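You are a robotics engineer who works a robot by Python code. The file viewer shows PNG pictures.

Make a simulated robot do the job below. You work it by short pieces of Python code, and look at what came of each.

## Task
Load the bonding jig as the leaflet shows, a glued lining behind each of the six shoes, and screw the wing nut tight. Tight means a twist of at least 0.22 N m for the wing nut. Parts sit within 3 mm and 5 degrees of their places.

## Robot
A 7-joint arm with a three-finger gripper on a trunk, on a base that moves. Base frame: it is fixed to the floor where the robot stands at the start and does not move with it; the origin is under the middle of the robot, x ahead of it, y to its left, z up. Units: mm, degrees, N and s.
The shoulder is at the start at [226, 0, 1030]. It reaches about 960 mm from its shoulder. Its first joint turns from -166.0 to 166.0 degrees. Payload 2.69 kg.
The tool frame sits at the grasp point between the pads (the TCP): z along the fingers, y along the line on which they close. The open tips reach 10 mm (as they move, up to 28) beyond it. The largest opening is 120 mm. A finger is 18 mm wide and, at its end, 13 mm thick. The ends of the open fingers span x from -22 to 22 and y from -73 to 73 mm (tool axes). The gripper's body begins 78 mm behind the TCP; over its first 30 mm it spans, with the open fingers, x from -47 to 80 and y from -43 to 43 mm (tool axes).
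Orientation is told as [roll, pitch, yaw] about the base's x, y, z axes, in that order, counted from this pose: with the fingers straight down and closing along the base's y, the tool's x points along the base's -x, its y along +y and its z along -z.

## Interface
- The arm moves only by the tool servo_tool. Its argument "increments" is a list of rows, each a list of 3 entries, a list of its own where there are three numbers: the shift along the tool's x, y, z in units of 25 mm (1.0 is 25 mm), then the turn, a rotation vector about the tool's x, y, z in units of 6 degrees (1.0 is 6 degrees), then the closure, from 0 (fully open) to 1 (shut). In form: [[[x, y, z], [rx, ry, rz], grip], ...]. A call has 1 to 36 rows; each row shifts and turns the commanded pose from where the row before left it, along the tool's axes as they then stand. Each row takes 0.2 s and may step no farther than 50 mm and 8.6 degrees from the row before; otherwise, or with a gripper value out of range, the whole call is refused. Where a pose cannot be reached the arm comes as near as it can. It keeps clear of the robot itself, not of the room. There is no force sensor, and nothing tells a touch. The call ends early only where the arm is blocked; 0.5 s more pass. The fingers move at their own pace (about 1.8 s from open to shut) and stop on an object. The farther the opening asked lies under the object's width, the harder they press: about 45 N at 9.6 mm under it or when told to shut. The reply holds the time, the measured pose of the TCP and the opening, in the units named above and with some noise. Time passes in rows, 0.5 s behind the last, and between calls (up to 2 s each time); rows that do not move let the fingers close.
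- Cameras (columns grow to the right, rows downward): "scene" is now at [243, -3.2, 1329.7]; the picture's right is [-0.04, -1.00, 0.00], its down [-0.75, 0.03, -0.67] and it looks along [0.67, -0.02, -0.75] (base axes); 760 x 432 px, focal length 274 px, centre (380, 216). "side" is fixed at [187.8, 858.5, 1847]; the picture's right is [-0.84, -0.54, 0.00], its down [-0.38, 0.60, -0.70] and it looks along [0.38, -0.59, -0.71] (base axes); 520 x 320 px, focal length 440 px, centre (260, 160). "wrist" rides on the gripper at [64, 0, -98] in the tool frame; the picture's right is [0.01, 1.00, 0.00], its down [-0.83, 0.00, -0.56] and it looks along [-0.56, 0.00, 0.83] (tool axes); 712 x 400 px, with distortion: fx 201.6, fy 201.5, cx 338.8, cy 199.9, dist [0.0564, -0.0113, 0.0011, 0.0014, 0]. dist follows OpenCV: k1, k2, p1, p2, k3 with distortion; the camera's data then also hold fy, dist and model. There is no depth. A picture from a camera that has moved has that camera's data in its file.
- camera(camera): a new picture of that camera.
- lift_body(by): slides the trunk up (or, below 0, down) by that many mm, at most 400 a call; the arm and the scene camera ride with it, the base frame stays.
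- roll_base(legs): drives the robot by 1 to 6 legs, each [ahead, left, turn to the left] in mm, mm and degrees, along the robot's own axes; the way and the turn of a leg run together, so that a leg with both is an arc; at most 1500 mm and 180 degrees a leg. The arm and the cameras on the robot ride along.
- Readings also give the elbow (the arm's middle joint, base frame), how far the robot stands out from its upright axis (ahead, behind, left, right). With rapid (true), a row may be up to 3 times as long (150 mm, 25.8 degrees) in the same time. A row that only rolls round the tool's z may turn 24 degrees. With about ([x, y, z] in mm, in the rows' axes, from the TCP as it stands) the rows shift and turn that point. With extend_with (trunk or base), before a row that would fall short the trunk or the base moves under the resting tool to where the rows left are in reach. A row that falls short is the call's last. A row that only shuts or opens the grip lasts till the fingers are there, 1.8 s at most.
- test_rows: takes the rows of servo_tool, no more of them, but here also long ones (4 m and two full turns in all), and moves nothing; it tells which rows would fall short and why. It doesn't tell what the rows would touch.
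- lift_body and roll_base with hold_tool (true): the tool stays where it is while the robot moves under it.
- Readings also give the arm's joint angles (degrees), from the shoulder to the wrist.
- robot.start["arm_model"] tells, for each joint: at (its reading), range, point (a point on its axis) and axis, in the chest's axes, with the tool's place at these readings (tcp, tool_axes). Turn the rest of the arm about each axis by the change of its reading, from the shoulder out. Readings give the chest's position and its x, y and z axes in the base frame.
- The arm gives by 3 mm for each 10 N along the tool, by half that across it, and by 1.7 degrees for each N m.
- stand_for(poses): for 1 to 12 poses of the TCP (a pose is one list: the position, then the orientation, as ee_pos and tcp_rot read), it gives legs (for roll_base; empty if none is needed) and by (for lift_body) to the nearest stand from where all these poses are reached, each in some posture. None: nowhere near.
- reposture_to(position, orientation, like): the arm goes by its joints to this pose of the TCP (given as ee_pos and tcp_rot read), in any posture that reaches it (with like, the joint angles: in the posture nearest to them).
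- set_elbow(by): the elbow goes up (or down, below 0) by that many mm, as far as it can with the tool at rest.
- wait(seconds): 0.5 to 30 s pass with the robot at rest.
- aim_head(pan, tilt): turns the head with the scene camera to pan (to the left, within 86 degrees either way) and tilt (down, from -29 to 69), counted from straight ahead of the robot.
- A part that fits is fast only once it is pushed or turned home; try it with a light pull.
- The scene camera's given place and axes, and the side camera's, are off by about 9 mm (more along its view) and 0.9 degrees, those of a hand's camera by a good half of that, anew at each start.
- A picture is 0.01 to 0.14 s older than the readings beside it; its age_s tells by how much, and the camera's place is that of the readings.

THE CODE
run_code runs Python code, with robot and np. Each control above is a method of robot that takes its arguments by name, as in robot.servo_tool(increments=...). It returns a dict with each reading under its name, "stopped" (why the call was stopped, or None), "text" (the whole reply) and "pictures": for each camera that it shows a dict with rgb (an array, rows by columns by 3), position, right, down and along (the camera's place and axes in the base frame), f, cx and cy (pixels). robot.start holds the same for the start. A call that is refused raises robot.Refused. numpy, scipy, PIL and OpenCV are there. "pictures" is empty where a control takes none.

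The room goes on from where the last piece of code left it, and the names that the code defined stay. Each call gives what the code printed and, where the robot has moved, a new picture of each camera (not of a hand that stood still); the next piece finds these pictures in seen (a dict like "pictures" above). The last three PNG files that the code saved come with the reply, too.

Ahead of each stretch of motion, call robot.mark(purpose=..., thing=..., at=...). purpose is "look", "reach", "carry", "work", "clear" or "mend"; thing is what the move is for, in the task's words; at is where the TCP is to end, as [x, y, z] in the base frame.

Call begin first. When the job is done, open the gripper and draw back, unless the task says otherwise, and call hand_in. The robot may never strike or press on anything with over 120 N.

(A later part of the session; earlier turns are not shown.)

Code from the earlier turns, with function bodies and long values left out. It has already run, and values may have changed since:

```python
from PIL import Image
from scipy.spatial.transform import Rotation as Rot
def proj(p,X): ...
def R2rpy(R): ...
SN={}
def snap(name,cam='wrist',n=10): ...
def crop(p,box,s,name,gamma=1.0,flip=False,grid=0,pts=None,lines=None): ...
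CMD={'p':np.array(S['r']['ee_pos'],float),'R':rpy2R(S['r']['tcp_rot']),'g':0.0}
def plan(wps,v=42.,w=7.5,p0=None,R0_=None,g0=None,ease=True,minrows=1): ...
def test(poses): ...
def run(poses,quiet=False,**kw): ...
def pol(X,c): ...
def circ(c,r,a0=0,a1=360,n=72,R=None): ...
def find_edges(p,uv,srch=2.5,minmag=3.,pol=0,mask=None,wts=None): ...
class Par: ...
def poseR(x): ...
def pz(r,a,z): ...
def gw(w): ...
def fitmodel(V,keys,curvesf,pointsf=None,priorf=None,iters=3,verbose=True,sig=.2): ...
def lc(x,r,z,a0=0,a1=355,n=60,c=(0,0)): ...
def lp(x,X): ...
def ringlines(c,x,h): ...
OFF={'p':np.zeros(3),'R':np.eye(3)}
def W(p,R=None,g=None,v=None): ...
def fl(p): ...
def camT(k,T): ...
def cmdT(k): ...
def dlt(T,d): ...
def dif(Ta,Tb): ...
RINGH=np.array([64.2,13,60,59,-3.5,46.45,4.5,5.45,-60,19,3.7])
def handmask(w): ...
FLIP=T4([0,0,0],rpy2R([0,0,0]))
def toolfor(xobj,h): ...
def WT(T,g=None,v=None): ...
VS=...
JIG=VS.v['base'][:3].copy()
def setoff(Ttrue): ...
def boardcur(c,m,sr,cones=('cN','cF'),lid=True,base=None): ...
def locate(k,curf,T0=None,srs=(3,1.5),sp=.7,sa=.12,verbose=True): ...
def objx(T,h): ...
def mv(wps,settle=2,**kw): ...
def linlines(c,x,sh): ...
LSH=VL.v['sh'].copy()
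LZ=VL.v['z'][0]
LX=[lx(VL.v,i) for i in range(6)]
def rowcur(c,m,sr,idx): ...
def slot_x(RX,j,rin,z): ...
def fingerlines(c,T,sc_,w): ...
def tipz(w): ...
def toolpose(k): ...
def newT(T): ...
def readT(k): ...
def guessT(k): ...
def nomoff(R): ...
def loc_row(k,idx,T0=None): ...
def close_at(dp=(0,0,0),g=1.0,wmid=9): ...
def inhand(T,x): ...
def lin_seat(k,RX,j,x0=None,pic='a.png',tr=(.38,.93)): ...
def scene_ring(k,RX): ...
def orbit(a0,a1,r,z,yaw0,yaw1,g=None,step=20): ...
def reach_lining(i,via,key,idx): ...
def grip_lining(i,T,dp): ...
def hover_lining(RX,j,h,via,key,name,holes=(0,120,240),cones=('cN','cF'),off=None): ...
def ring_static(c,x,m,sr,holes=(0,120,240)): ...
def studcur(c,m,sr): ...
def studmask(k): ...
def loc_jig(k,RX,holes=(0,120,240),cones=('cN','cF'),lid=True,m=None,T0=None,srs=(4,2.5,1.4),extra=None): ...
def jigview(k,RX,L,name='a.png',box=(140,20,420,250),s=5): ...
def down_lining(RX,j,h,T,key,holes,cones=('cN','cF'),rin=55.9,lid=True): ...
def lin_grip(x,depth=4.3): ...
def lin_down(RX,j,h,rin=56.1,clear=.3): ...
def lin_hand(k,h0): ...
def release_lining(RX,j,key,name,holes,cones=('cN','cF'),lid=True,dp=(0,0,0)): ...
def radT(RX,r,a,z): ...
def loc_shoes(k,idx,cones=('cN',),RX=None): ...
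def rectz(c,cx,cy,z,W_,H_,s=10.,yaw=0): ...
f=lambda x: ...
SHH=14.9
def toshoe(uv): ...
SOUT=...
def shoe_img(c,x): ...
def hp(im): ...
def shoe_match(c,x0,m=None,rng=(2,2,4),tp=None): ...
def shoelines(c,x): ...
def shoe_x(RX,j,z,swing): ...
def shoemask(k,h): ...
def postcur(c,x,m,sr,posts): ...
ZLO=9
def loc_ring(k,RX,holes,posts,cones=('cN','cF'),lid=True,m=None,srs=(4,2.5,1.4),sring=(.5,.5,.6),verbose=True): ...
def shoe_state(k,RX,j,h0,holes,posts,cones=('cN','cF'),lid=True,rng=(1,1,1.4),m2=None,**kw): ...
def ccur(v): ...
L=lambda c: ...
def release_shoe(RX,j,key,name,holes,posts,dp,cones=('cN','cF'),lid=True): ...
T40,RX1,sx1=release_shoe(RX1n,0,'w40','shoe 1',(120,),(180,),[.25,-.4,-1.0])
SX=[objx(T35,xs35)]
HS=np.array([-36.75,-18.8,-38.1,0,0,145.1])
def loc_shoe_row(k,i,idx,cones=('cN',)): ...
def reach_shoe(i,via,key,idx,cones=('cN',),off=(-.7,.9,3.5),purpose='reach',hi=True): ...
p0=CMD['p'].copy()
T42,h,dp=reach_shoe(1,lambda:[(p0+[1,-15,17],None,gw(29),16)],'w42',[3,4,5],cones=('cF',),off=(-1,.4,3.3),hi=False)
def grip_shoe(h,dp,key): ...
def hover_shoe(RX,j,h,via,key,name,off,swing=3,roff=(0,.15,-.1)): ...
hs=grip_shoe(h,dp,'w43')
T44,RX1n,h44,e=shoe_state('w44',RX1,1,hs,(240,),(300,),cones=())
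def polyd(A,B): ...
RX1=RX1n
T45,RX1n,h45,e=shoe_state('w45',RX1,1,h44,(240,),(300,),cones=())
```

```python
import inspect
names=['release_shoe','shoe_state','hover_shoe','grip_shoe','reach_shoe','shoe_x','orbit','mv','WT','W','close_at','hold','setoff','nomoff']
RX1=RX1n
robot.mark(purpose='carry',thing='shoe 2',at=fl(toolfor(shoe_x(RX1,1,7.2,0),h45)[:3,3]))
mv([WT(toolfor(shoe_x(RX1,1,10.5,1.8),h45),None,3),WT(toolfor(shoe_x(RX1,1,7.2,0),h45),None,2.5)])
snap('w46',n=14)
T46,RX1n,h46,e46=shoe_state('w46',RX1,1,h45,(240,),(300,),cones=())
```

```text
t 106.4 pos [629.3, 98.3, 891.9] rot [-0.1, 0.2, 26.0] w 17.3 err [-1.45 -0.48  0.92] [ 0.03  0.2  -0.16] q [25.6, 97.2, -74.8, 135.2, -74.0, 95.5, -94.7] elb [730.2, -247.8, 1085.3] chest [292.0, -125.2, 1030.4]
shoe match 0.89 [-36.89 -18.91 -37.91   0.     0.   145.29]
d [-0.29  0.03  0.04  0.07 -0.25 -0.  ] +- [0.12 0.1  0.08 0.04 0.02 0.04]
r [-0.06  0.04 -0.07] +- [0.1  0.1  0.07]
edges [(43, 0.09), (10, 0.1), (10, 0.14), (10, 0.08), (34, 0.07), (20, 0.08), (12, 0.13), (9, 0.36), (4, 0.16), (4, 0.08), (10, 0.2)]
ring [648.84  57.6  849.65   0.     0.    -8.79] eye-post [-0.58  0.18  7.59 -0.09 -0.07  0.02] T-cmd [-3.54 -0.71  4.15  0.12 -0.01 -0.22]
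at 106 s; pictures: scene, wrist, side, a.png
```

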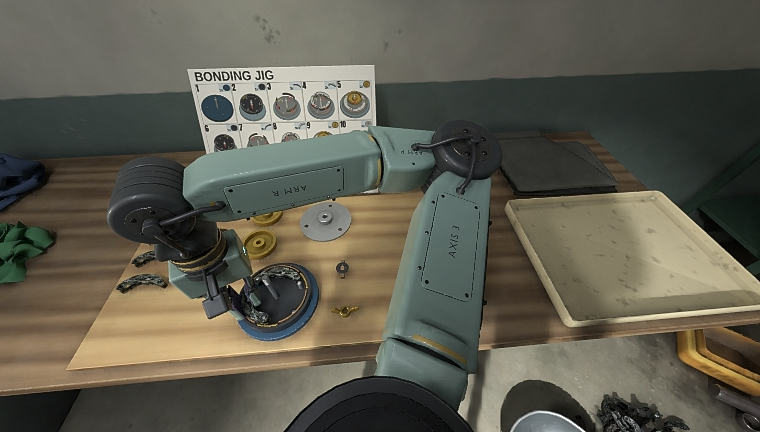

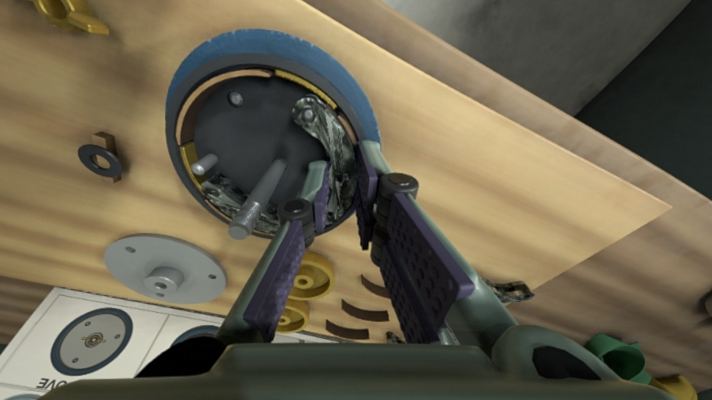

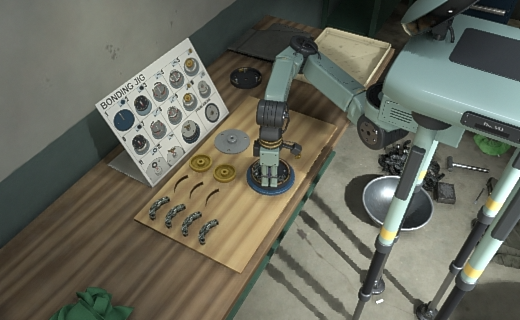

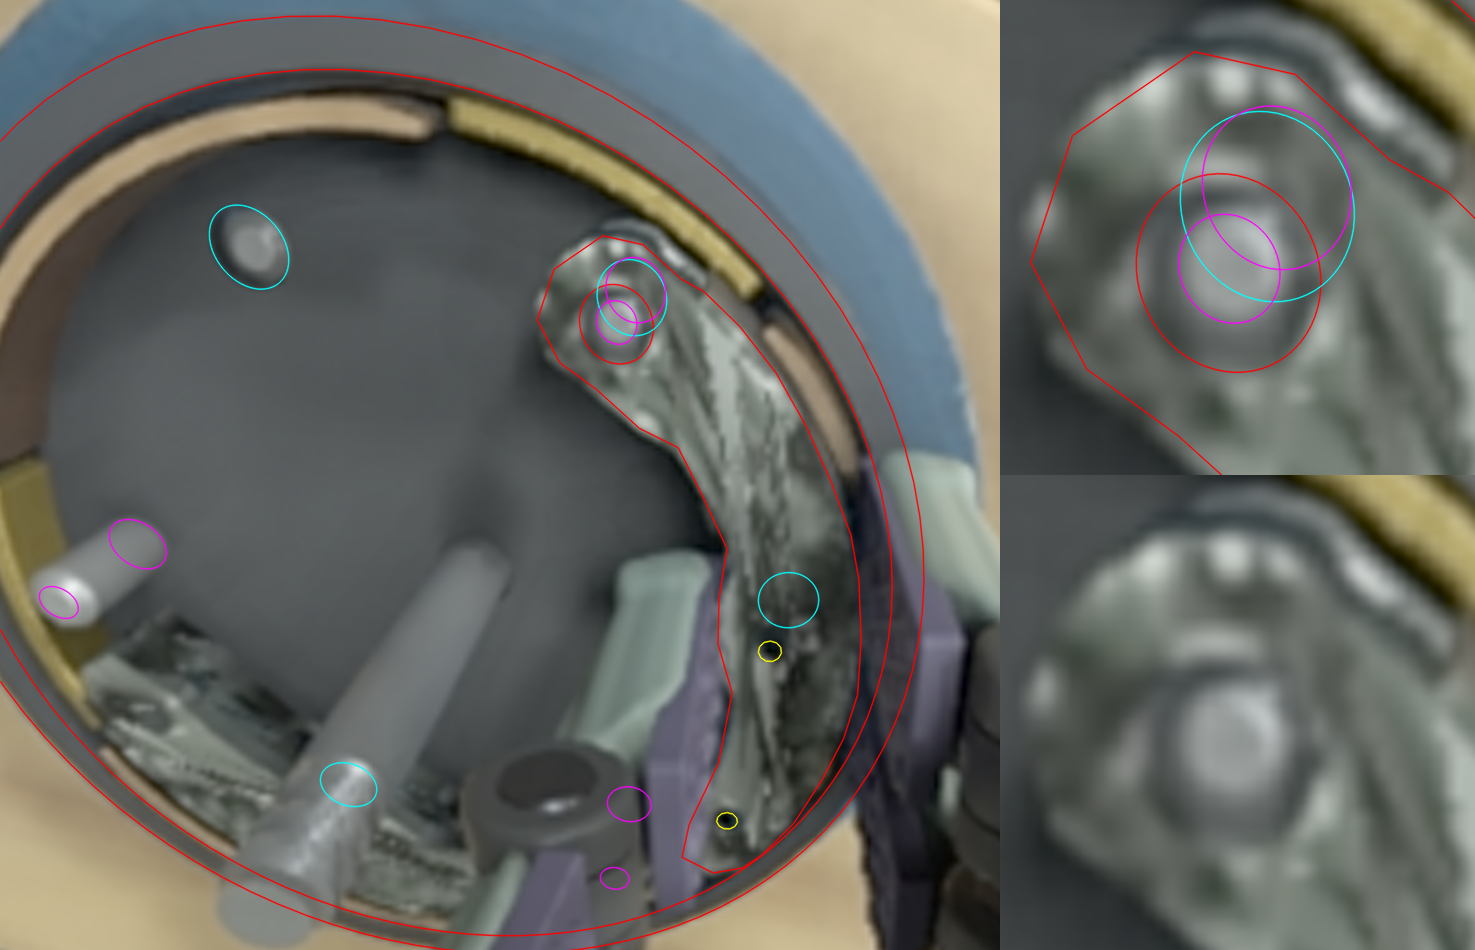

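```python
T47,RX1n,sx2=release_shoe(RX1n,1,'w47','shoe 2',(240,),(300,),(.45,-.15,-.3),cones=())
```

```text
t 107.9 pos [628.8, 98.3, 892.4] rot [0.0, 0.2, 26.0] w 25.2 err [-2.4  -0.33  1.12] [ 0.12  0.24 -0.16] q [25.7, 97.2, -74.7, 135.1, -74.0, 95.5, -94.8] elb [726.5, -247.0, 1084.5] chest [291.9, -125.2, 1030.4]
d [ 0.6   0.05 -0.19  0.11 -0.23  0.05] +- [0.12 0.08 0.07 0.04 0.02 0.04]
r [-0.1  -0.14  0.03] +- [0.1  0.09 0.08]
edges [(41, 0.08), (10, 0.14), (10, 0.09), (10, 0.08), (40, 0.08), (21, 0.08), (12, 0.17), (9, 0.38), (4, 0.21), (4, 0.05), (7, 0.11)]
shoe match 0.87 [603.12  64.79 849.65   0.     0.   170.7 ]
shoe vs place [ 0.29  0.25  0.    0.    0.   -0.54]
at 108 s; pictures: scene, wrist, side, a.png
```

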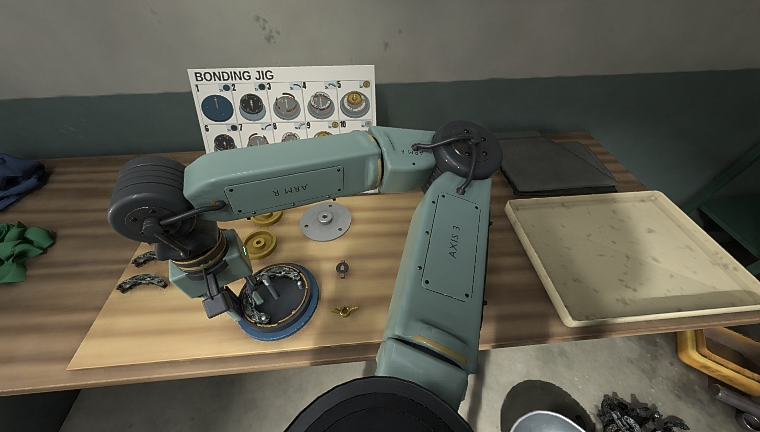

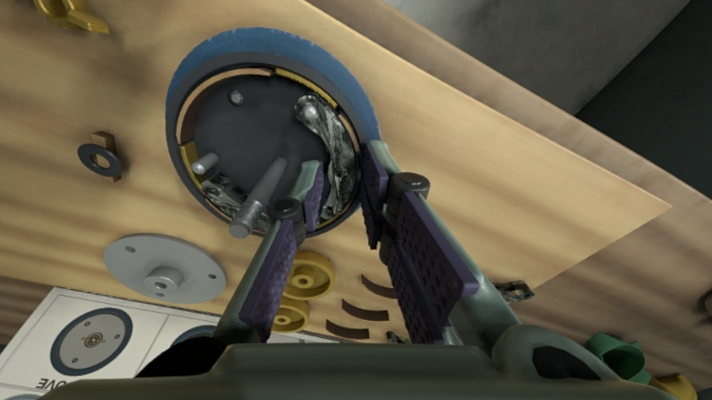

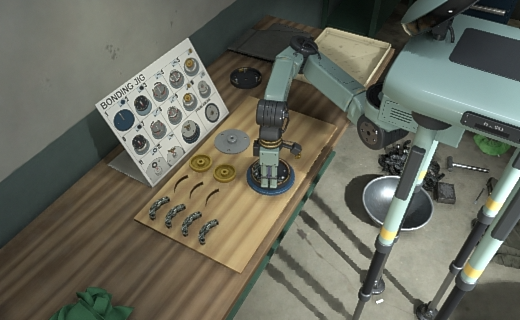

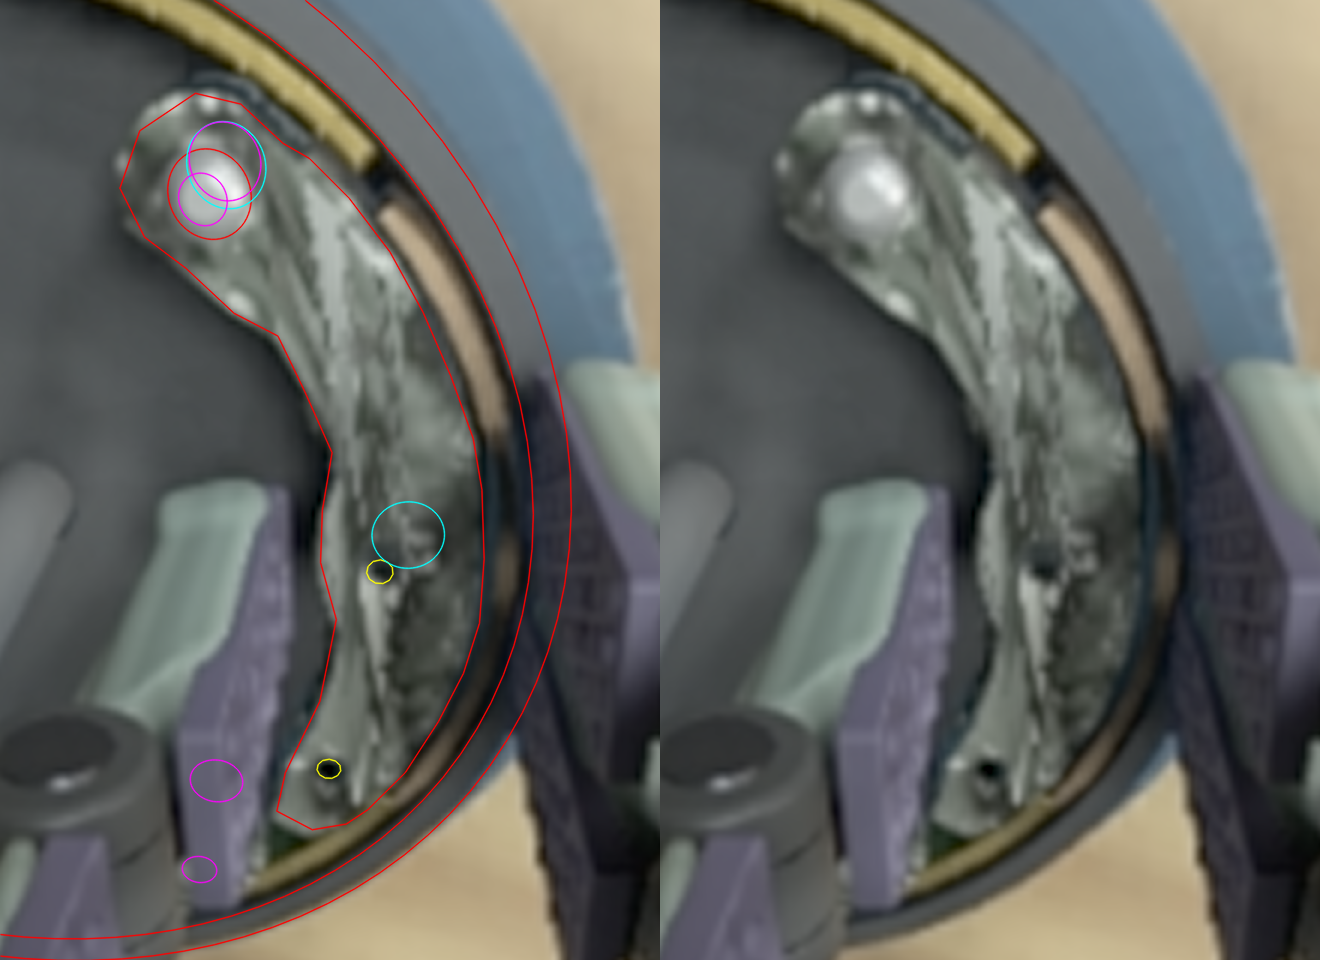

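```python
RX1=RX1n
p0=CMD['p'].copy()
Tg=toolfor(SX[2],HS); print(Tg[:3,3],R2rpy(Tg[:3,:3]))
via=lambda:[(p0+[0,0,22],None,gw(27),14),(p0+[0,25,30],None,gw(29)),W([645,220,925],[0,0,-35],gw(29))]
T48,h48,dp48=reach_shoe(2,via,'w48',(3,4),cones=('cN',))
```

```text
[701.67 324.08 870.71] [  0.     0.   -93.71]
t 112.8 pos [701.5, 321.9, 869.0] rot [0.0, -0.2, -93.6] w 28.8 err [-0.87 -1.28  1.79] [ 0.1   0.21 -0.09] q [-8.7, 107.1, -95.7, 92.5, -73.0, 84.1, 13.2] elb [725.0, -37.4, 1133.7] chest [291.9, -125.2, 1031.0]
d [-10.38   0.14  -0.27   0.02  -0.01  -0.02] +- [0.88 0.67 0.48 0.11 0.12 0.12]
edges [(0, None), (0, None), (0, None), (0, None), (0, None), (0, None), (0, None), (0, None), (0, None), (14, 0.31)]
T-cmd [-11.01   0.48   4.02   0.12   0.28  -0.19]
shoe match 0.22 [-40.49  -6.36 -38.51   0.     0.   148.34]
expected [-37.96  -8.49 -38.51   0.     0.   145.09] vs HS [-3.74 12.44 -0.41  0.    0.    3.24]
shift [12.65  2.93 -0.43]
at 113 s; pictures: scene, wrist, side, a.png
```

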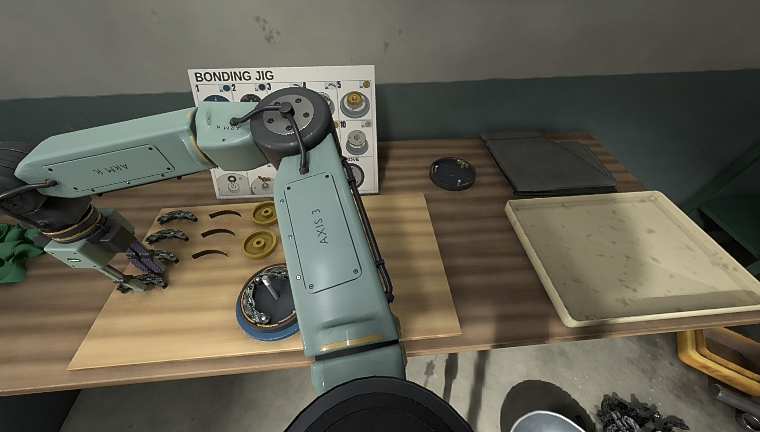

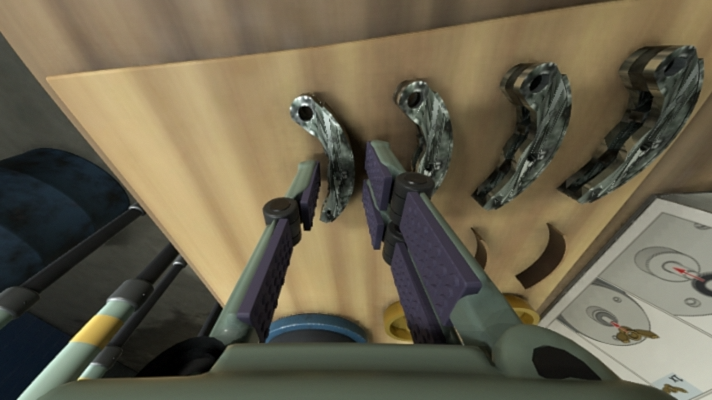

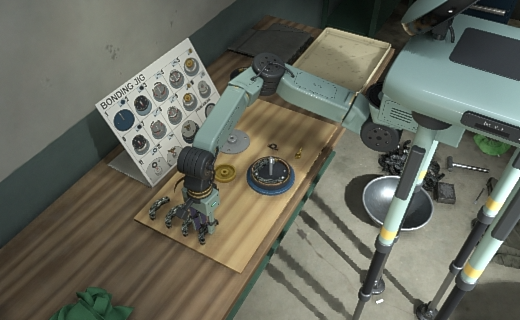

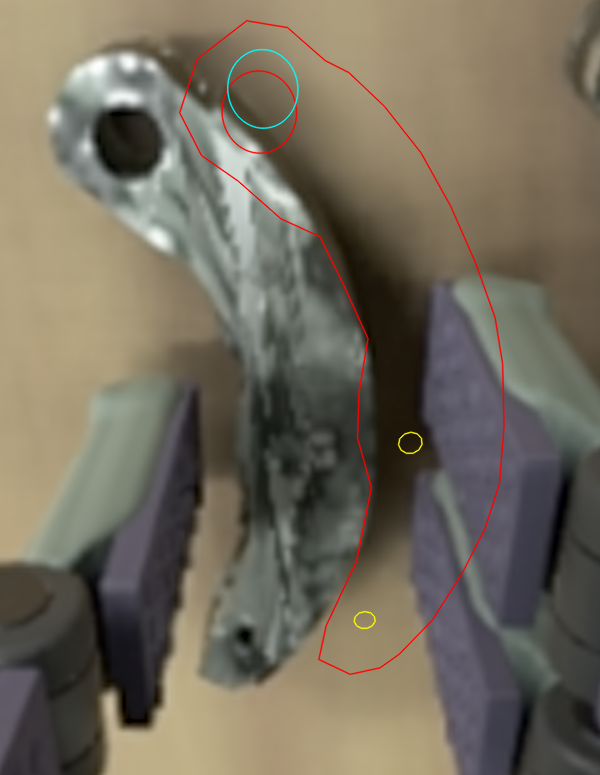

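```python
OFF['p']=np.array([-.7,.9,3.5]); OFF['R']=Rot.from_rotvec(np.radians([.3,.2,-.2])).as_matrix()
T48=guessT('w48'); print('T-cmd',dif(T48,cmdT('w48')))
h0=inhand(T48,SX[2]); h0[3:5]=0; c=camT('w48',FLIP); h48=shoe_match(c,h0,m=handmask(29),rng=(3,3,2.7)); print(h0,h48-HS)
cw=camT('w48',T48)
L=shoelines(c,h48)
for i in (3,4,5):
    x=shoe_match(cw,SX[i],m=handmask(29),rng=(3,3,2.7)); print(i,x,x-SX[i]); L+=shoelines(cw,x)
for i in (3,4,5): L+=linlines(cw,LX[i],LSH)
crop(SN['w48'],(270,30,712,330),3,'a.png',gamma=.7,lines=L);
```

```text
T-cmd [-0.63  0.34  4.29  0.09  0.29 -0.17]
shoe match 0.9 [-37.68 -20.28 -38.78   0.     0.   145.62]
[-37.46 -18.84 -38.78   0.     0.   145.07] [-0.93 -1.48 -0.68  0.    0.    0.52]
shoe match 0.9 [741.14 365.03 832.61   0.     0.    51.87]
3 [741.14 365.03 832.61   0.     0.    51.87] [-0.44 -0.12  0.    0.    0.    0.33]
shoe match 0.86 [798.36 367.75 832.61   0.     0.    51.89]
4 [798.36 367.75 832.61   0.     0.    51.89] [-0.26 -0.1   0.    0.    0.    0.34]
shoe match 0.83 [855.65 370.5  832.61   0.     0.    51.87]
5 [855.65 370.5  832.61   0.     0.    51.87] [-0.   -0.03  0.    0.    0.    0.33]
at 113 s; pictures: a.png
```

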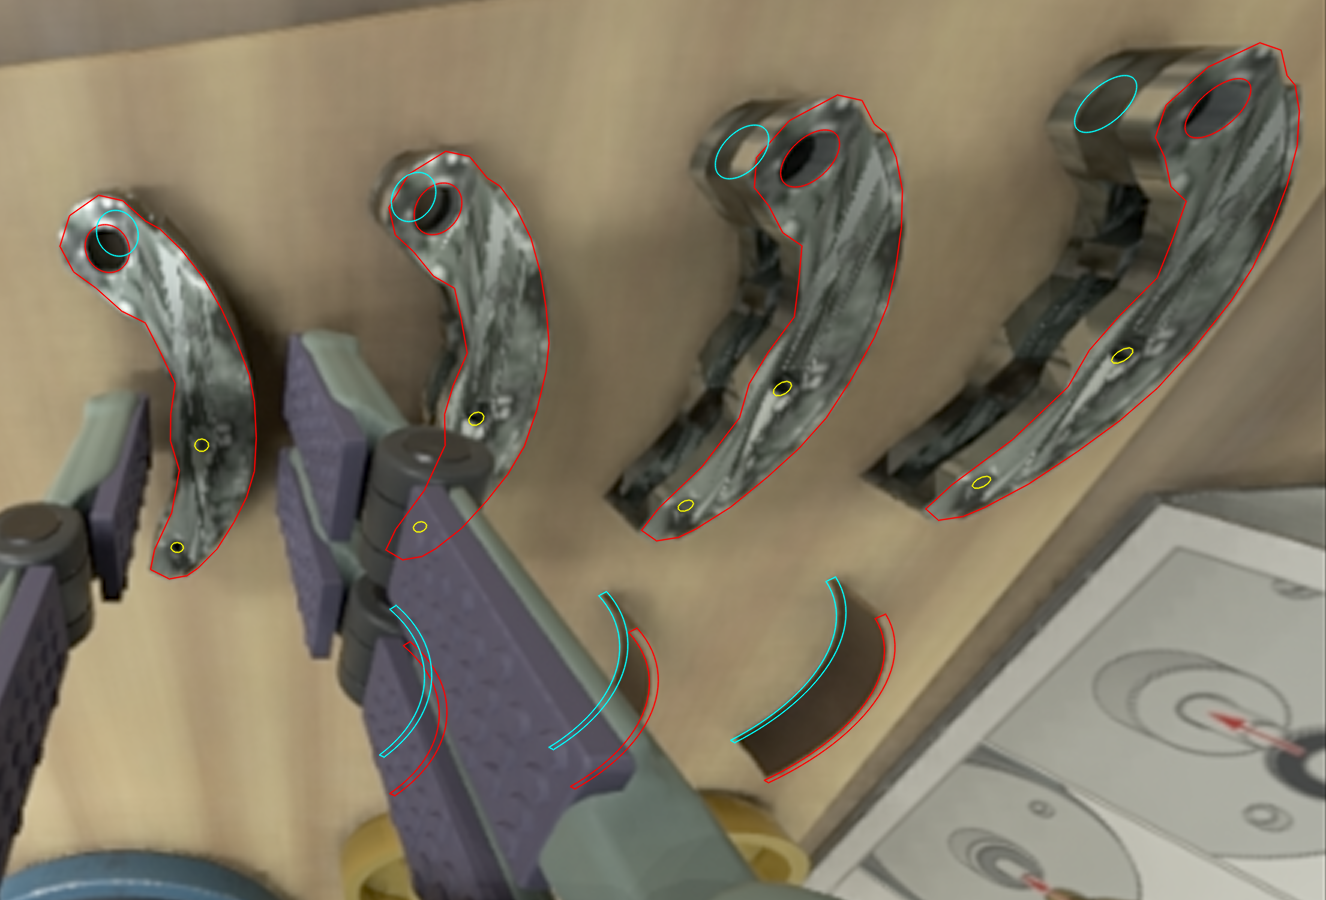

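```python
for i in (3,4,5): SX[i]=shoe_match(cw,SX[i],m=handmask(29),rng=(1,1,1.4))
SX[2]=objx(T48,h48); setoff(T48)
d=(h48-HS)[:3]; dp=T48[:3,:3]@FLIP[:3,:3].T@d; print(dp)
r=close_at([dp[0],dp[1],-.4],wmid=22); assert 15.5<r['width']<19.5
snap('w49',n=8); h0=HS.copy(); h0[2]=h48[2]+.4; h49=shoe_match(camT('w49',FLIP),h0,m=handmask(r['width']),rng=(1,1,1.4))
Th=toolfor(shoe_x(RX1,2,22.5,2),h49); print(Th[:3,3],R2rpy(Th[:3,:3]),pol(Th[:3,3],JIG))
```

```text
shoe match 0.9 [741.12 365.06 832.61   0.     0.    51.9 ]
shoe match 0.86 [798.37 367.75 832.61   0.     0.    51.88]
shoe match 0.83 [855.66 370.52 832.61   0.     0.    51.86]
[-1.42  1.02 -0.68]
t 114.1 pos [699.8, 321.8, 867.8] rot [0.0, -0.2, -93.6] w 17.2 err [-1.15 -2.4   0.99] [ 0.1   0.21 -0.09] q [-8.9, 107.1, -95.7, 92.5, -73.0, 84.1, 13.3] elb [728.6, -36.0, 1131.2] chest [291.9, -125.3, 1031.0]
shoe match 0.89 [-37.06 -19.04 -38.38   0.     0.   145.44]
[624.41  20.68 910.53] [  0.    0.  143.8] [[  44.45 -124.02]]
at 114 s; pictures: scene, wrist, side
```

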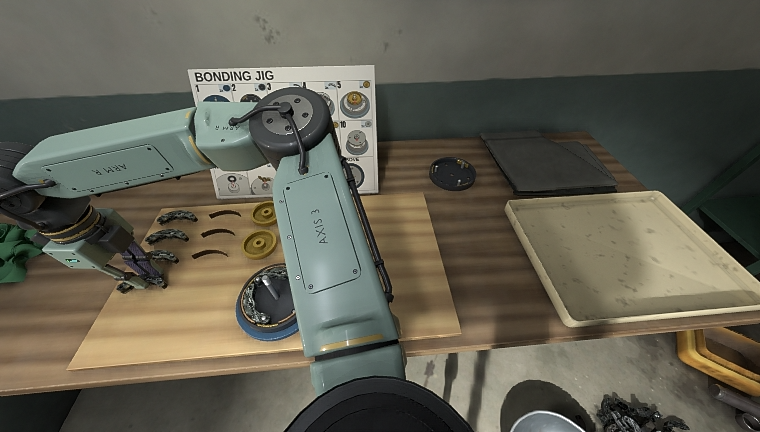

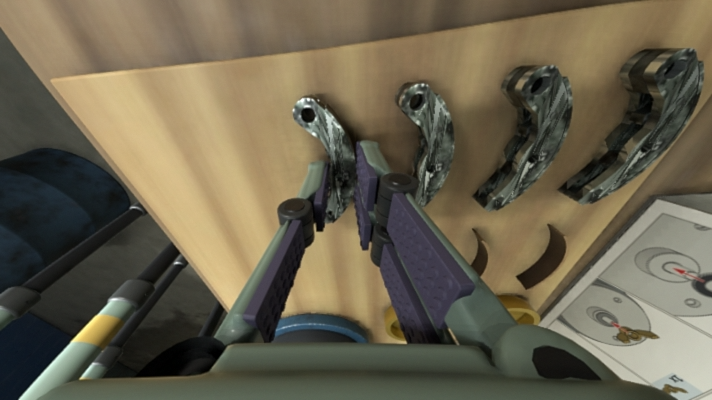

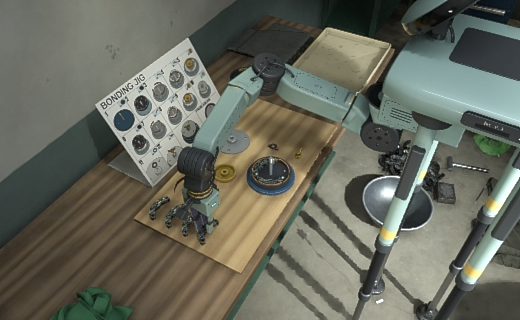

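```python
Th=toolfor(shoe_x(RX1,2,22.5,2),h49); pe=Th[:3,3]
via=lambda:[W([690,285,935],[0,0,-108]),W([662,170,966],[0,0,-155]),W([634,58,970],[0,0,-202]),W(pe+[0,0,48],Th[:3,:3])]
Th=hover_shoe(RX1,2,h49,via,'w50','shoe 3',(-1.2,-2.0,3),swing=2)
T50,RX1n,h50,e50=shoe_state('w50',RX1,2,h49,(0,),(60,),cones=('cN',),lid=False)
```

```text
[624.41  20.68 910.53] [  0.    0.  143.8]
21 rows: every row is in reach
t 118.8 pos [624.7, 21.4, 907.8] rot [-0.1, -0.2, 143.9] w 17.2 err [-0.91 -1.28  0.27] [0.2  0.25 0.  ] q [44.4, 107.2, -71.9, 142.8, -65.3, 86.5, 136.7] elb [660.9, -339.9, 1150.4] chest [291.0, -125.3, 1031.4]
shoe match 0.84 [-36.98 -19.   -38.38   0.     0.   145.51]
d [ 0.33 -0.2   1.94  0.17  0.39  0.33] +- [0.17 0.27 0.29 0.13 0.05 0.13]
r [0.44 0.08 0.46] +- [0.15 0.25 0.24]
edges [(13, 0.11), (9, 0.07), (14, 0.14), (30, 0.36), (27, 0.56), (10, 0.94), (8, 0.23), (4, 0.48), (4, 1.27), (10, 0.15)]
ring [649.18  57.54 849.65   0.     0.    -8.31] eye-post [-0.86 -0.09 24.25  0.29  0.57 -2.  ] T-cmd [-0.84 -2.36  5.19  0.29  0.72  0.28]
at 119 s; pictures: scene, wrist, side, a.png
```

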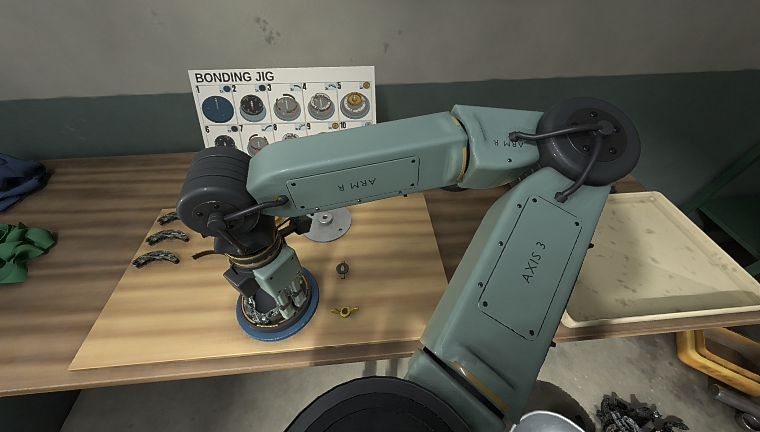

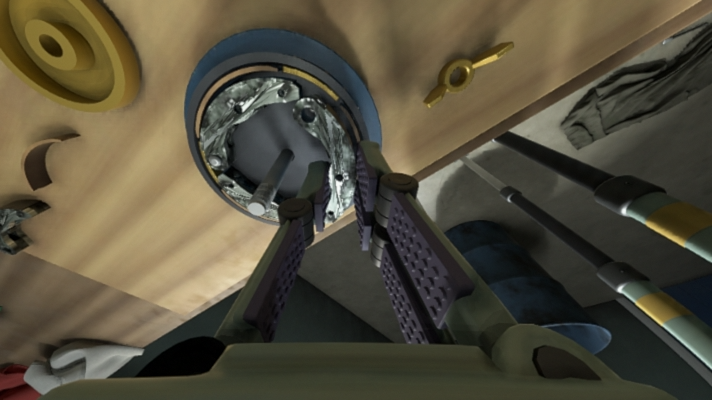

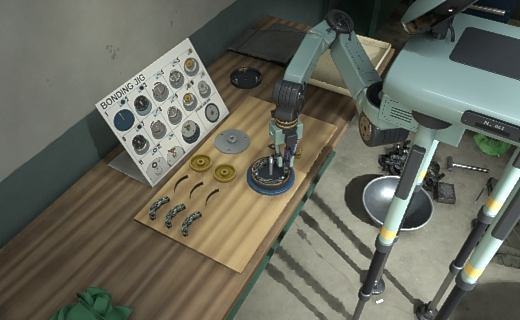

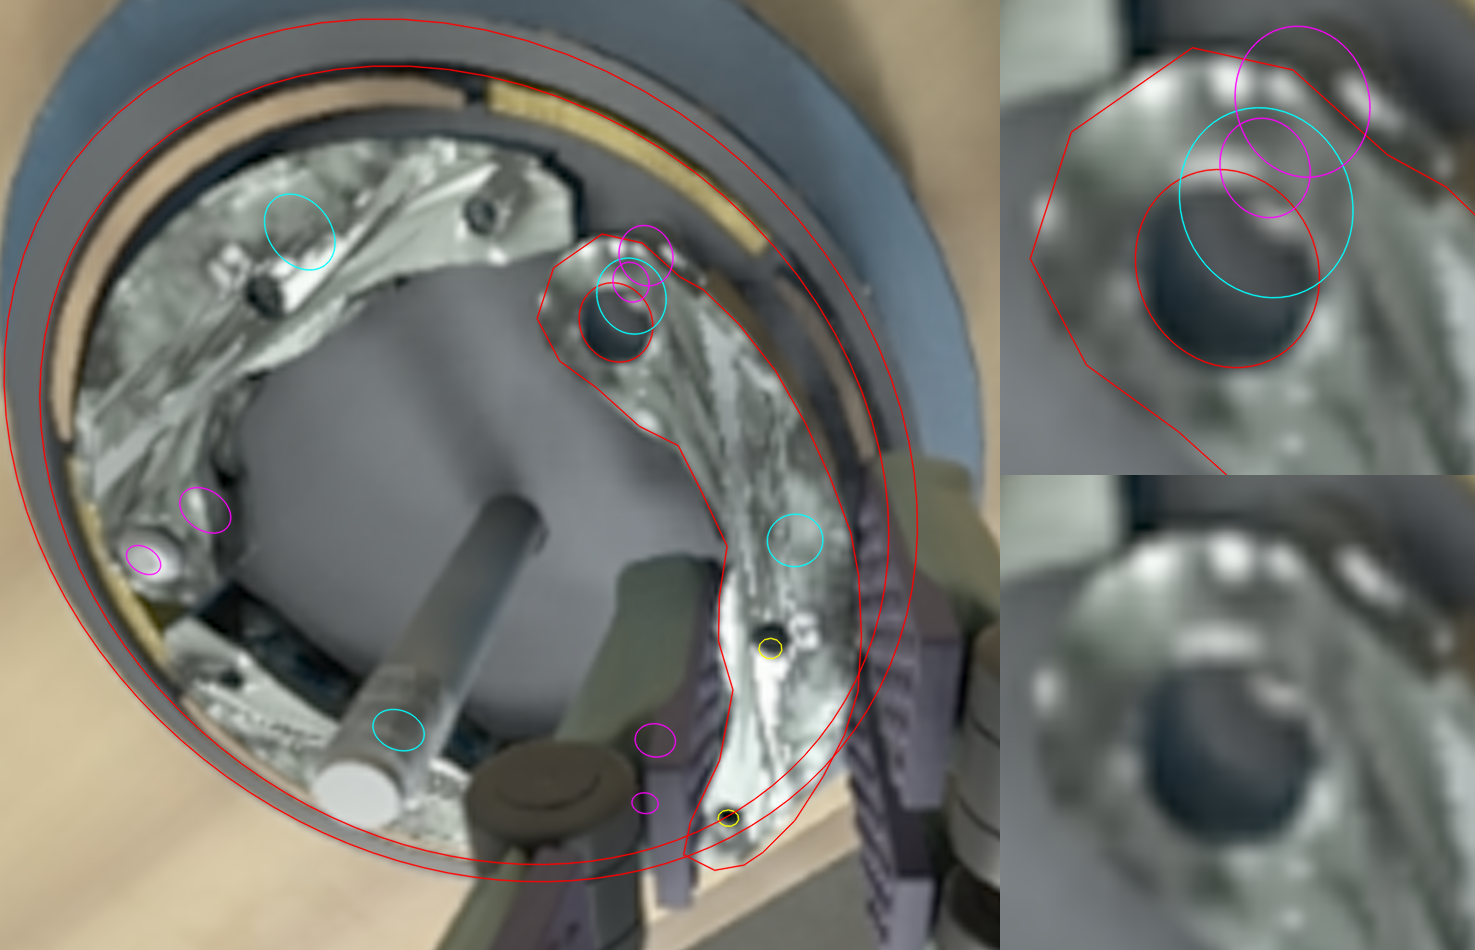

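```python
print(sx1,sx2,ZLO)
def rimcur(c,x,m,sr):
    h=RINGH; kw=dict(mask=m,srch=sr,minmag=1.5); cp=poseR(x).T@(c['position']-x[:3]); a=np.degrees(np.arctan2(-cp[1],-cp[0])); k2=dict(mask=m,srch=min(sr,1.6),minmag=1.5)
    return [(c,lc(x,h[0],h[1],a-120,a+120,70),kw),(c,lc(x,h[2],h[1],a+120,a+250,40),k2),(c,lc(x,h[0],h[1],a+125,a+235,30),k2)]
def posttop(c,x,m,sr,posts):
    o=[]; cp=poseR(x).T@(c['position']-x[:3])
    for an in posts:
        pc=pz(46.45,an,0); a=np.degrees(np.arctan2(pc[1]-cp[1],pc[0]-cp[0]))
        o.append((c,lc(x,3.75,17.3,a-75,a+75,9,c=pc[:2]),dict(mask=m,srch=min(sr,1.8),minmag=4)))
    return o
def showedges(k,curs,box,s,name='a.png',gamma=.65):
    L=[];P=[]
    for c,X,kw in curs:
        uv=proj(c,X); e,n,ok=find_edges(c,uv,**kw); L.append((uv,(0,255,0))); P+=list(e[ok])
    crop(SN[k],box,s,name,gamma=gamma,lines=L,pts=np.array(P))
k='w50'; m0=handmask(17.2)|shoemask(k,h50); mm=m0|studmask(k)
OFF['p']=np.array([-1.2,-2.0,3]); OFF['R']=Rot.from_rotvec(np.radians([0,.15,-.1])).as_matrix()
print('guess',dif(guessT(k),cmdT(k)))
cur=lambda c,sr:boardcur(c,mm,sr,cones=('cN',),lid=False)+rimcur(c,RX1,mm,sr)+posttop(c,RX1,mm,sr,(60,))+studcur(c,m0,sr)+rowcur(c,mm,sr,(3,))
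T=locate(k,cur,T0=guessT(k),srs=(3,2,1.3),sa=.2); print(dif(T,cmdT(k)))
showedges(k,cur(camT(k,T),1.3),(0,0,400,240),3.6)
x=objx(T,h50); print(x-shoe_x(RX1,2,0,0))
print(shoe_match(camT(k,T),sx1,m=mm,rng=(1,1,1.4))-sx1)
```

```text
[678.14  93.3  849.65   0.     0.    48.88] [603.12  64.79 849.65   0.     0.   170.7 ] 9
guess [-1.17 -2.16  3.25  0.12  0.33 -0.06]
d [-0.47  1.37 -0.4   0.39 -0.07 -0.1 ] +- [0.04 0.04 0.09 0.02 0.03 0.01]
edges [(13, 0.11), (9, 0.08), (14, 0.11), (30, 0.07), (26, 0.14), (25, 0.15), (9, 0.55), (10, 0.49), (19, 0.15), (22, 0.08), (5, 0.59)]
[-1.64 -0.8   2.86  0.51  0.26 -0.16]
[  -0.61    1.52   22.22    0.51    0.11 -361.98]
shoe match 0.85 [678.25  93.89 849.65   0.     0.    48.85]
[ 0.1   0.6   0.    0.    0.   -0.03]
at 119 s; pictures: a.png
```

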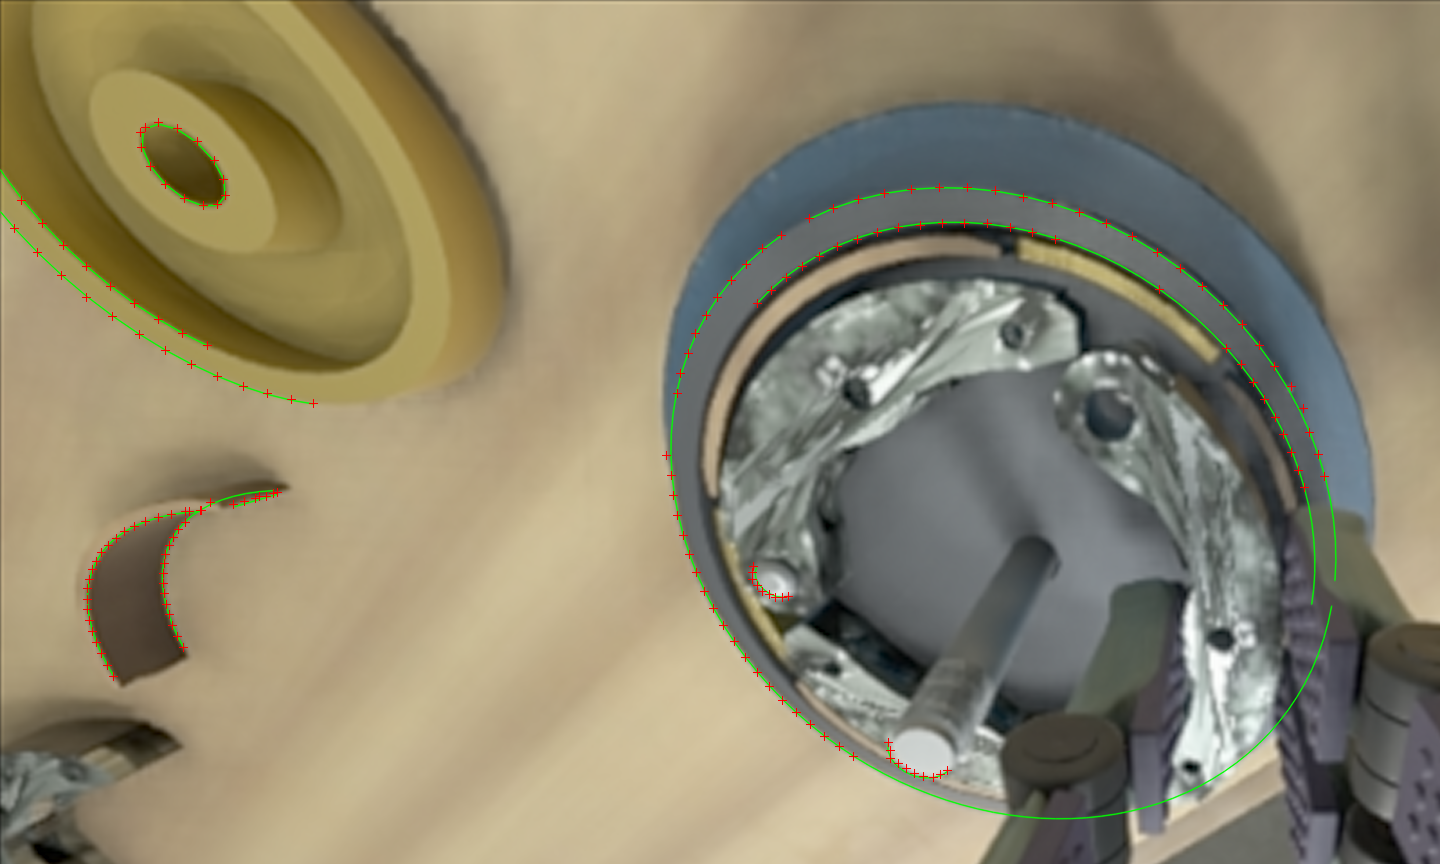

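```python
def loc_ring2(k,RX,posts,cones=(),lid=False,m=None,rows=(),holes=(),base=True,stud=True,srs=(3,2,1.3),sring=(.3,.3,.3),sa=.15,T0=None,extra=None,verbose=True):
    m0=handmask(SN[k]['width'])
    if m is not None: m0=m0|m
    mm=m0|studmask(k); T0=guessT(k) if T0 is None else T0; Vv=Par(d=np.zeros(6),r=np.zeros(3)); X=lambda v:RX+[v['r'][0],v['r'][1],0,0,0,v['r'][2]]
    def cur(v,sr):
        c=camT(k,dlt(T0,v['d'])); cp=c['position']; a=np.degrees(np.arctan2(cp[1]-JIG[1],cp[0]-JIG[0]))
        o=boardcur(c,mm,sr,cones=cones,lid=lid)+rimcur(c,X(v),mm,sr)+posttop(c,X(v),mm,sr,posts)+rowcur(c,mm,sr,rows)
        o+=[(c,lc(X(v),4.5,0,n=14,c=pz(46.45,an,0)[:2]),dict(mask=mm,srch=min(sr,2),minmag=1.5)) for an in holes]
        if stud: o+=studcur(c,m0,sr)
        if base: o+=[(c,circ(VS.v['base'][:3],74.9,a-70,a+70,30),dict(mask=mm,srch=sr))]
        return o+(extra(c,mm,sr) if extra else [])
    for sr in srs: fitmodel(Vv,['d','r'],lambda v:cur(v,sr),None,lambda v:np.r_[v['d']/np.array([.7]*3+[sa]*3),v['r']/np.array(sring)],iters=2,verbose=verbose and sr==srs[-1])
    T=dlt(T0,Vv.v['d']); SN[k]['T']=T; SN[k]['cur']=cur(Vv.v,1.3); return T,X(Vv.v)
for kw in (dict(cones=('cN',),rows=(3,)),dict(cones=('cN',)),dict()):
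    T,RXn=loc_ring2(k,RX1,(60,),m=shoemask(k,h50),**kw); print(dif(T,cmdT(k)),RXn); print('eye-post',objx(T,h50)-shoe_x(RXn,2,0,0))
```

```text
d [-0.43  1.74 -0.36  0.36 -0.02 -0.15] +- [0.08 0.07 0.09 0.03 0.04 0.02]
r [-0.01  0.33  0.03] +- [0.05 0.06 0.14]
edges [(13, 0.1), (9, 0.1), (14, 0.08), (31, 0.05), (25, 0.15), (25, 0.18), (9, 0.48), (18, 0.11), (22, 0.06), (5, 0.62), (10, 0.3), (23, 0.48)]
[-1.6  -0.42  2.89  0.48  0.31 -0.21] [648.73  57.79 849.65   0.     0.    -8.73]
eye-post [  -0.63    1.5    22.22    0.48    0.16 -362.06]
d [-0.3   1.15  0.44  0.26  0.1  -0.01] +- [0.07 0.08 0.11 0.05 0.05 0.03]
r [0.1  0.24 0.25] +- [0.05 0.07 0.13]
edges [(13, 0.08), (9, 0.04), (14, 0.1), (30, 0.09), (32, 1.45), (6, 0.33), (8, 0.34), (10, 0.15), (23, 0.4)]
[-1.48 -1.01  3.7   0.39  0.43 -0.07] [648.84  57.7  849.65   0.     0.    -8.51]
eye-post [  -0.84    0.98   22.96    0.39    0.28 -362.15]
d [-0.28  0.99  0.12  1.08  0.03  0.  ] +- [0.12 0.1  0.12 0.06 0.07 0.14]
r [0.26 1.71 0.08] +- [0.05 0.07 0.17]
edges [(31, 0.18), (29, 0.37), (6, 0.96), (8, 0.17), (10, 0.2), (22, 0.2)]
[-1.45 -1.17  3.37  1.2   0.36 -0.05] [649.    59.17 849.65   0.     0.    -8.69]
eye-post [  -0.8    -0.05   22.59    1.2     0.21 -361.95]
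at 119 s; pictures: none, as the robot has not moved
```

```python
T,RXn=loc_ring2(k,RX1,(60,),m=shoemask(k,h50),cones=('cN',),rows=(3,),verbose=False); c=camT(k,T); x=objx(T,h50)
pc=pz(46.45,300,0)[:2]
L=[(proj(c,lc(RXn,2.2,19,0,360,c=pc)),(255,0,255)),(proj(c,lc(RXn,3.75,17.3,0,360,c=pc)),(255,255,0))]+shoelines(c,x)[1:3]
bx=(298,100,322,126)
def cst(k,bx,s,lo,hi,L=None):
    p=dict(SN[k]); p['f32']=np.clip((p['f32']-lo)/(hi-lo),0,1)*255; return crop(p,bx,s,'t.png',lines=L)
a=cst(k,bx,24,10,130,L); b=cst(k,bx,24,10,130)
Image.fromarray(np.hstack([a,b])).save('a.png')
print([kk for kk in SN if kk.startswith('w')][-16:])
showedges(k,SN[k]['cur'],(180,20,390,240),5,name='b.png')
```

```text
['w35', 'w36', 'w37', 'w38', 'w39', 'w40', 'w41', 'w42', 'w43', 'w44', 'w45', 'w46', 'w47', 'w48', 'w49', 'w50']
at 119 s; pictures: t.png, a.png, b.png
```

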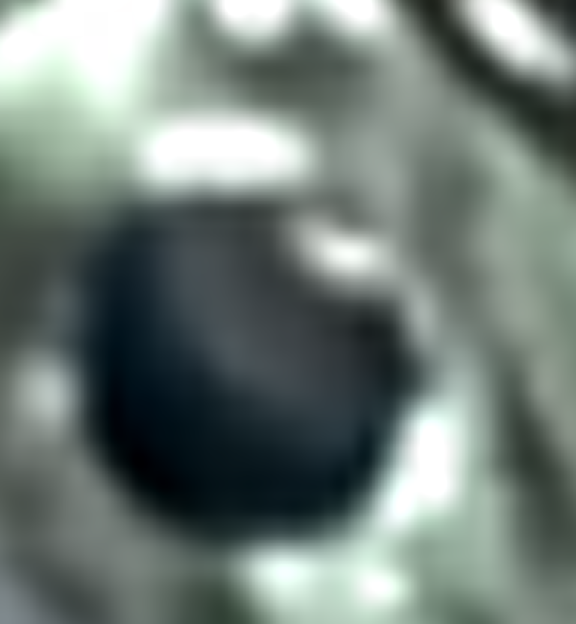

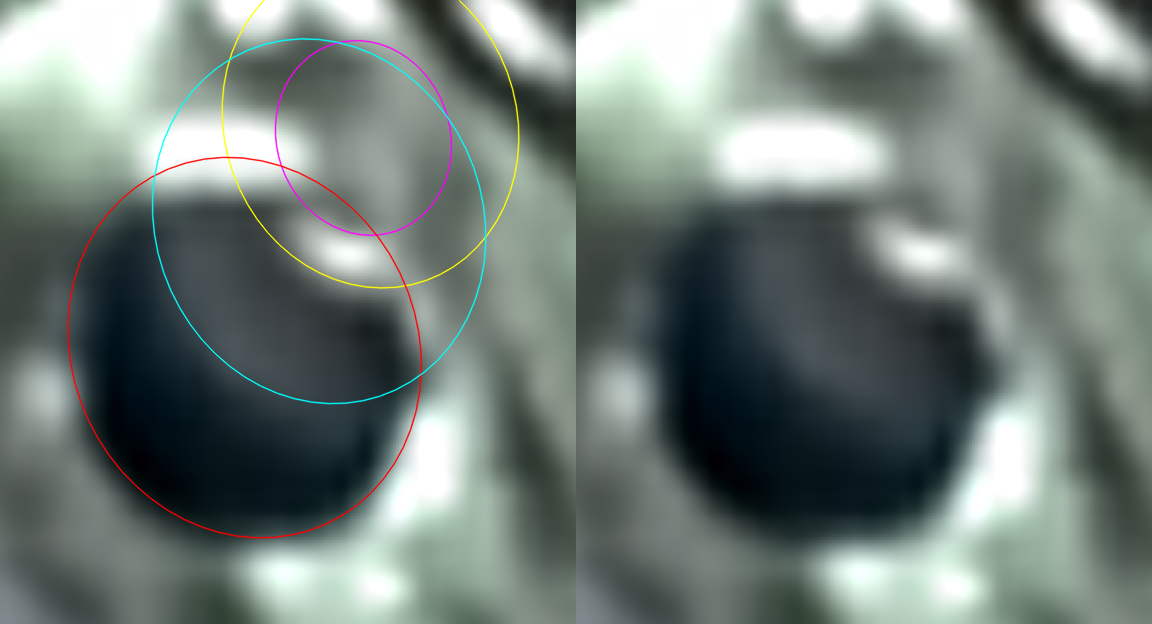

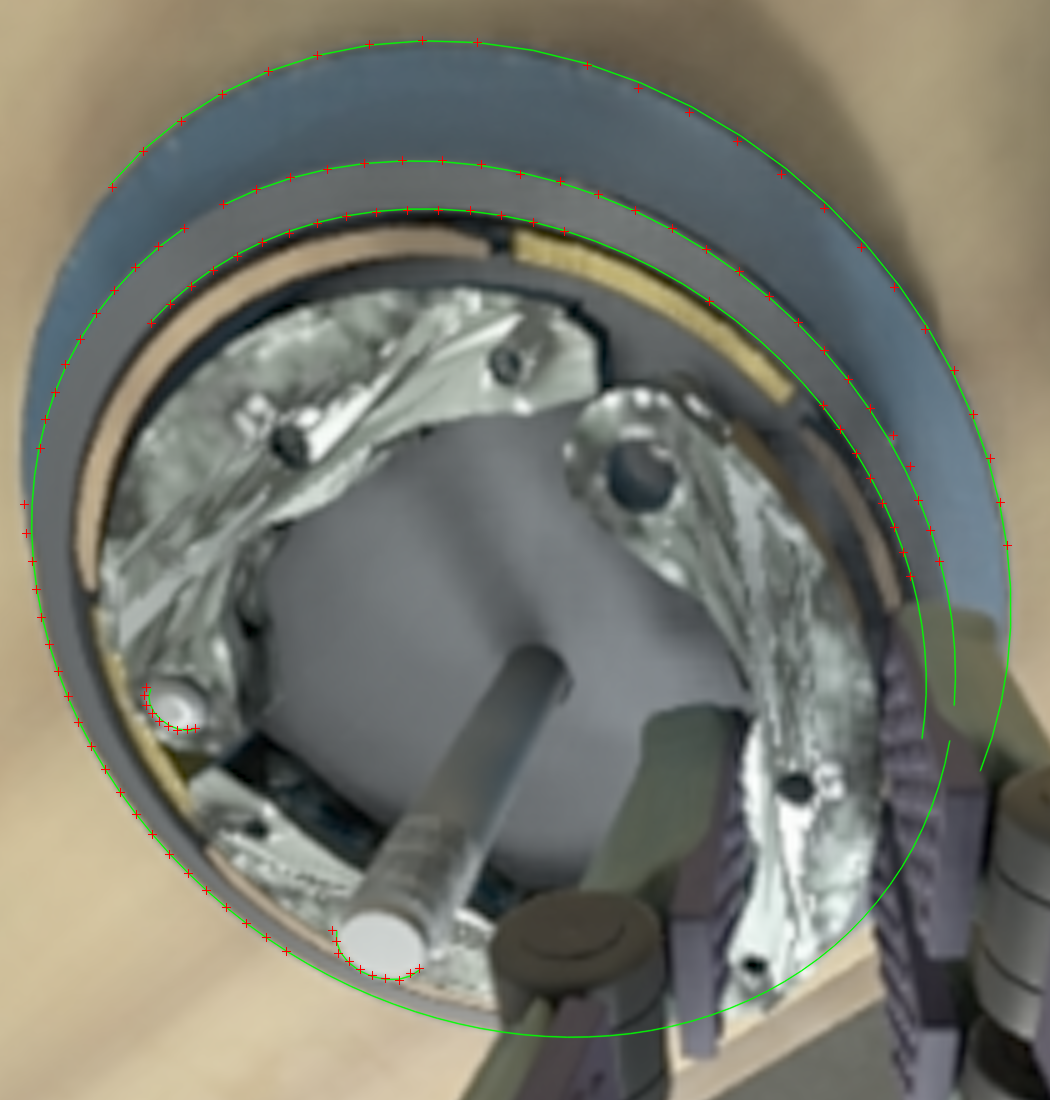

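```python
setoff(T); RX1=RXn
mv([WT(toolfor(shoe_x(RX1,2,20.5,2),h50),None,3),WT(toolfor(shoe_x(RX1,2,14.7,2),h50),None,3)])
snap('w51',n=14)
def shoe_state2(k,RX,j,h0,posts,rng=(1,1,1.4),**kw):
    h=shoe_match(camT(k,FLIP),h0,m=handmask(SN[k]['width']),rng=rng); m=shoemask(k,h)
    T,RXn=loc_ring2(k,RX,posts,m=m,**kw); x=objx(T,h); e=x-shoe_x(RXn,j,0,0); e[5]=(e[5]+180)%360-180
    print('ring',RXn,'eye-post',e,'T-cmd',dif(T,cmdT(k)))
    c=camT(k,T); pc=pz(46.45,60+120*j,0)[:2]
    L=shoelines(c,x)+ringlines(c,RXn,RINGH)[:2]+[(proj(c,lc(RXn,2.2,19,0,360,c=pz(46.45,an,0)[:2])),(255,0,255)) for an in (60,180,300)]+[(proj(c,lc(RXn,3.75,17.3,0,360,c=pc)),(255,255,0))]
    a=crop(SN[k],(185,50,385,240),5,'a.png',gamma=.65,lines=L); u=proj(c,lp(x,[0,0,SHH]))[0].astype(int); bx=(u[0]-17,u[1]-21,u[0]+21,u[1]+17)
    b=np.vstack([crop(SN[k],bx,12.5,'a.png',gamma=.65,lines=L),crop(SN[k],bx,12.5,'a.png',gamma=.65)]); Image.fromarray(np.hstack([a,b])).save('a.png'); setoff(T)
    return T,RXn,h,e
T51,RX1n,h51,e51=shoe_state2('w51',RX1,2,h50,(60,),cones=('cN',),rows=(3,))
```

```text
t 120.3 pos [623.9, 20.9, 901.3] rot [0.1, 0.3, 143.8] w 17.2 err [-2.23 -0.56  1.46] [ 0.23  0.13 -0.16] q [44.3, 107.4, -73.1, 143.5, -66.5, 86.1, 137.0] elb [658.0, -339.8, 1149.1] chest [291.1, -125.2, 1031.3]
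shoe match 0.84 [-36.98 -19.03 -38.38   0.     0.   145.51]
d [ 0.1   0.21  0.02  0.18 -0.16 -0.03] +- [0.07 0.05 0.07 0.02 0.03 0.02]
r [0.14 0.15 0.18] +- [0.05 0.05 0.14]
edges [(11, 0.12), (7, 0.05), (14, 0.08), (30, 0.07), (25, 0.11), (24, 0.16), (9, 0.31), (17, 0.11), (22, 0.08), (5, 0.68), (10, 0.19), (23, 0.26)]
ring [648.88  57.94 849.65   0.     0.    -8.56] eye-post [-0.3  -0.84 15.93 -0.06 -0.21 -2.21] T-cmd [-1.79 -1.02  3.96  0.43  0.1  -0.24]
at 120 s; pictures: scene, wrist, side, a.png
```

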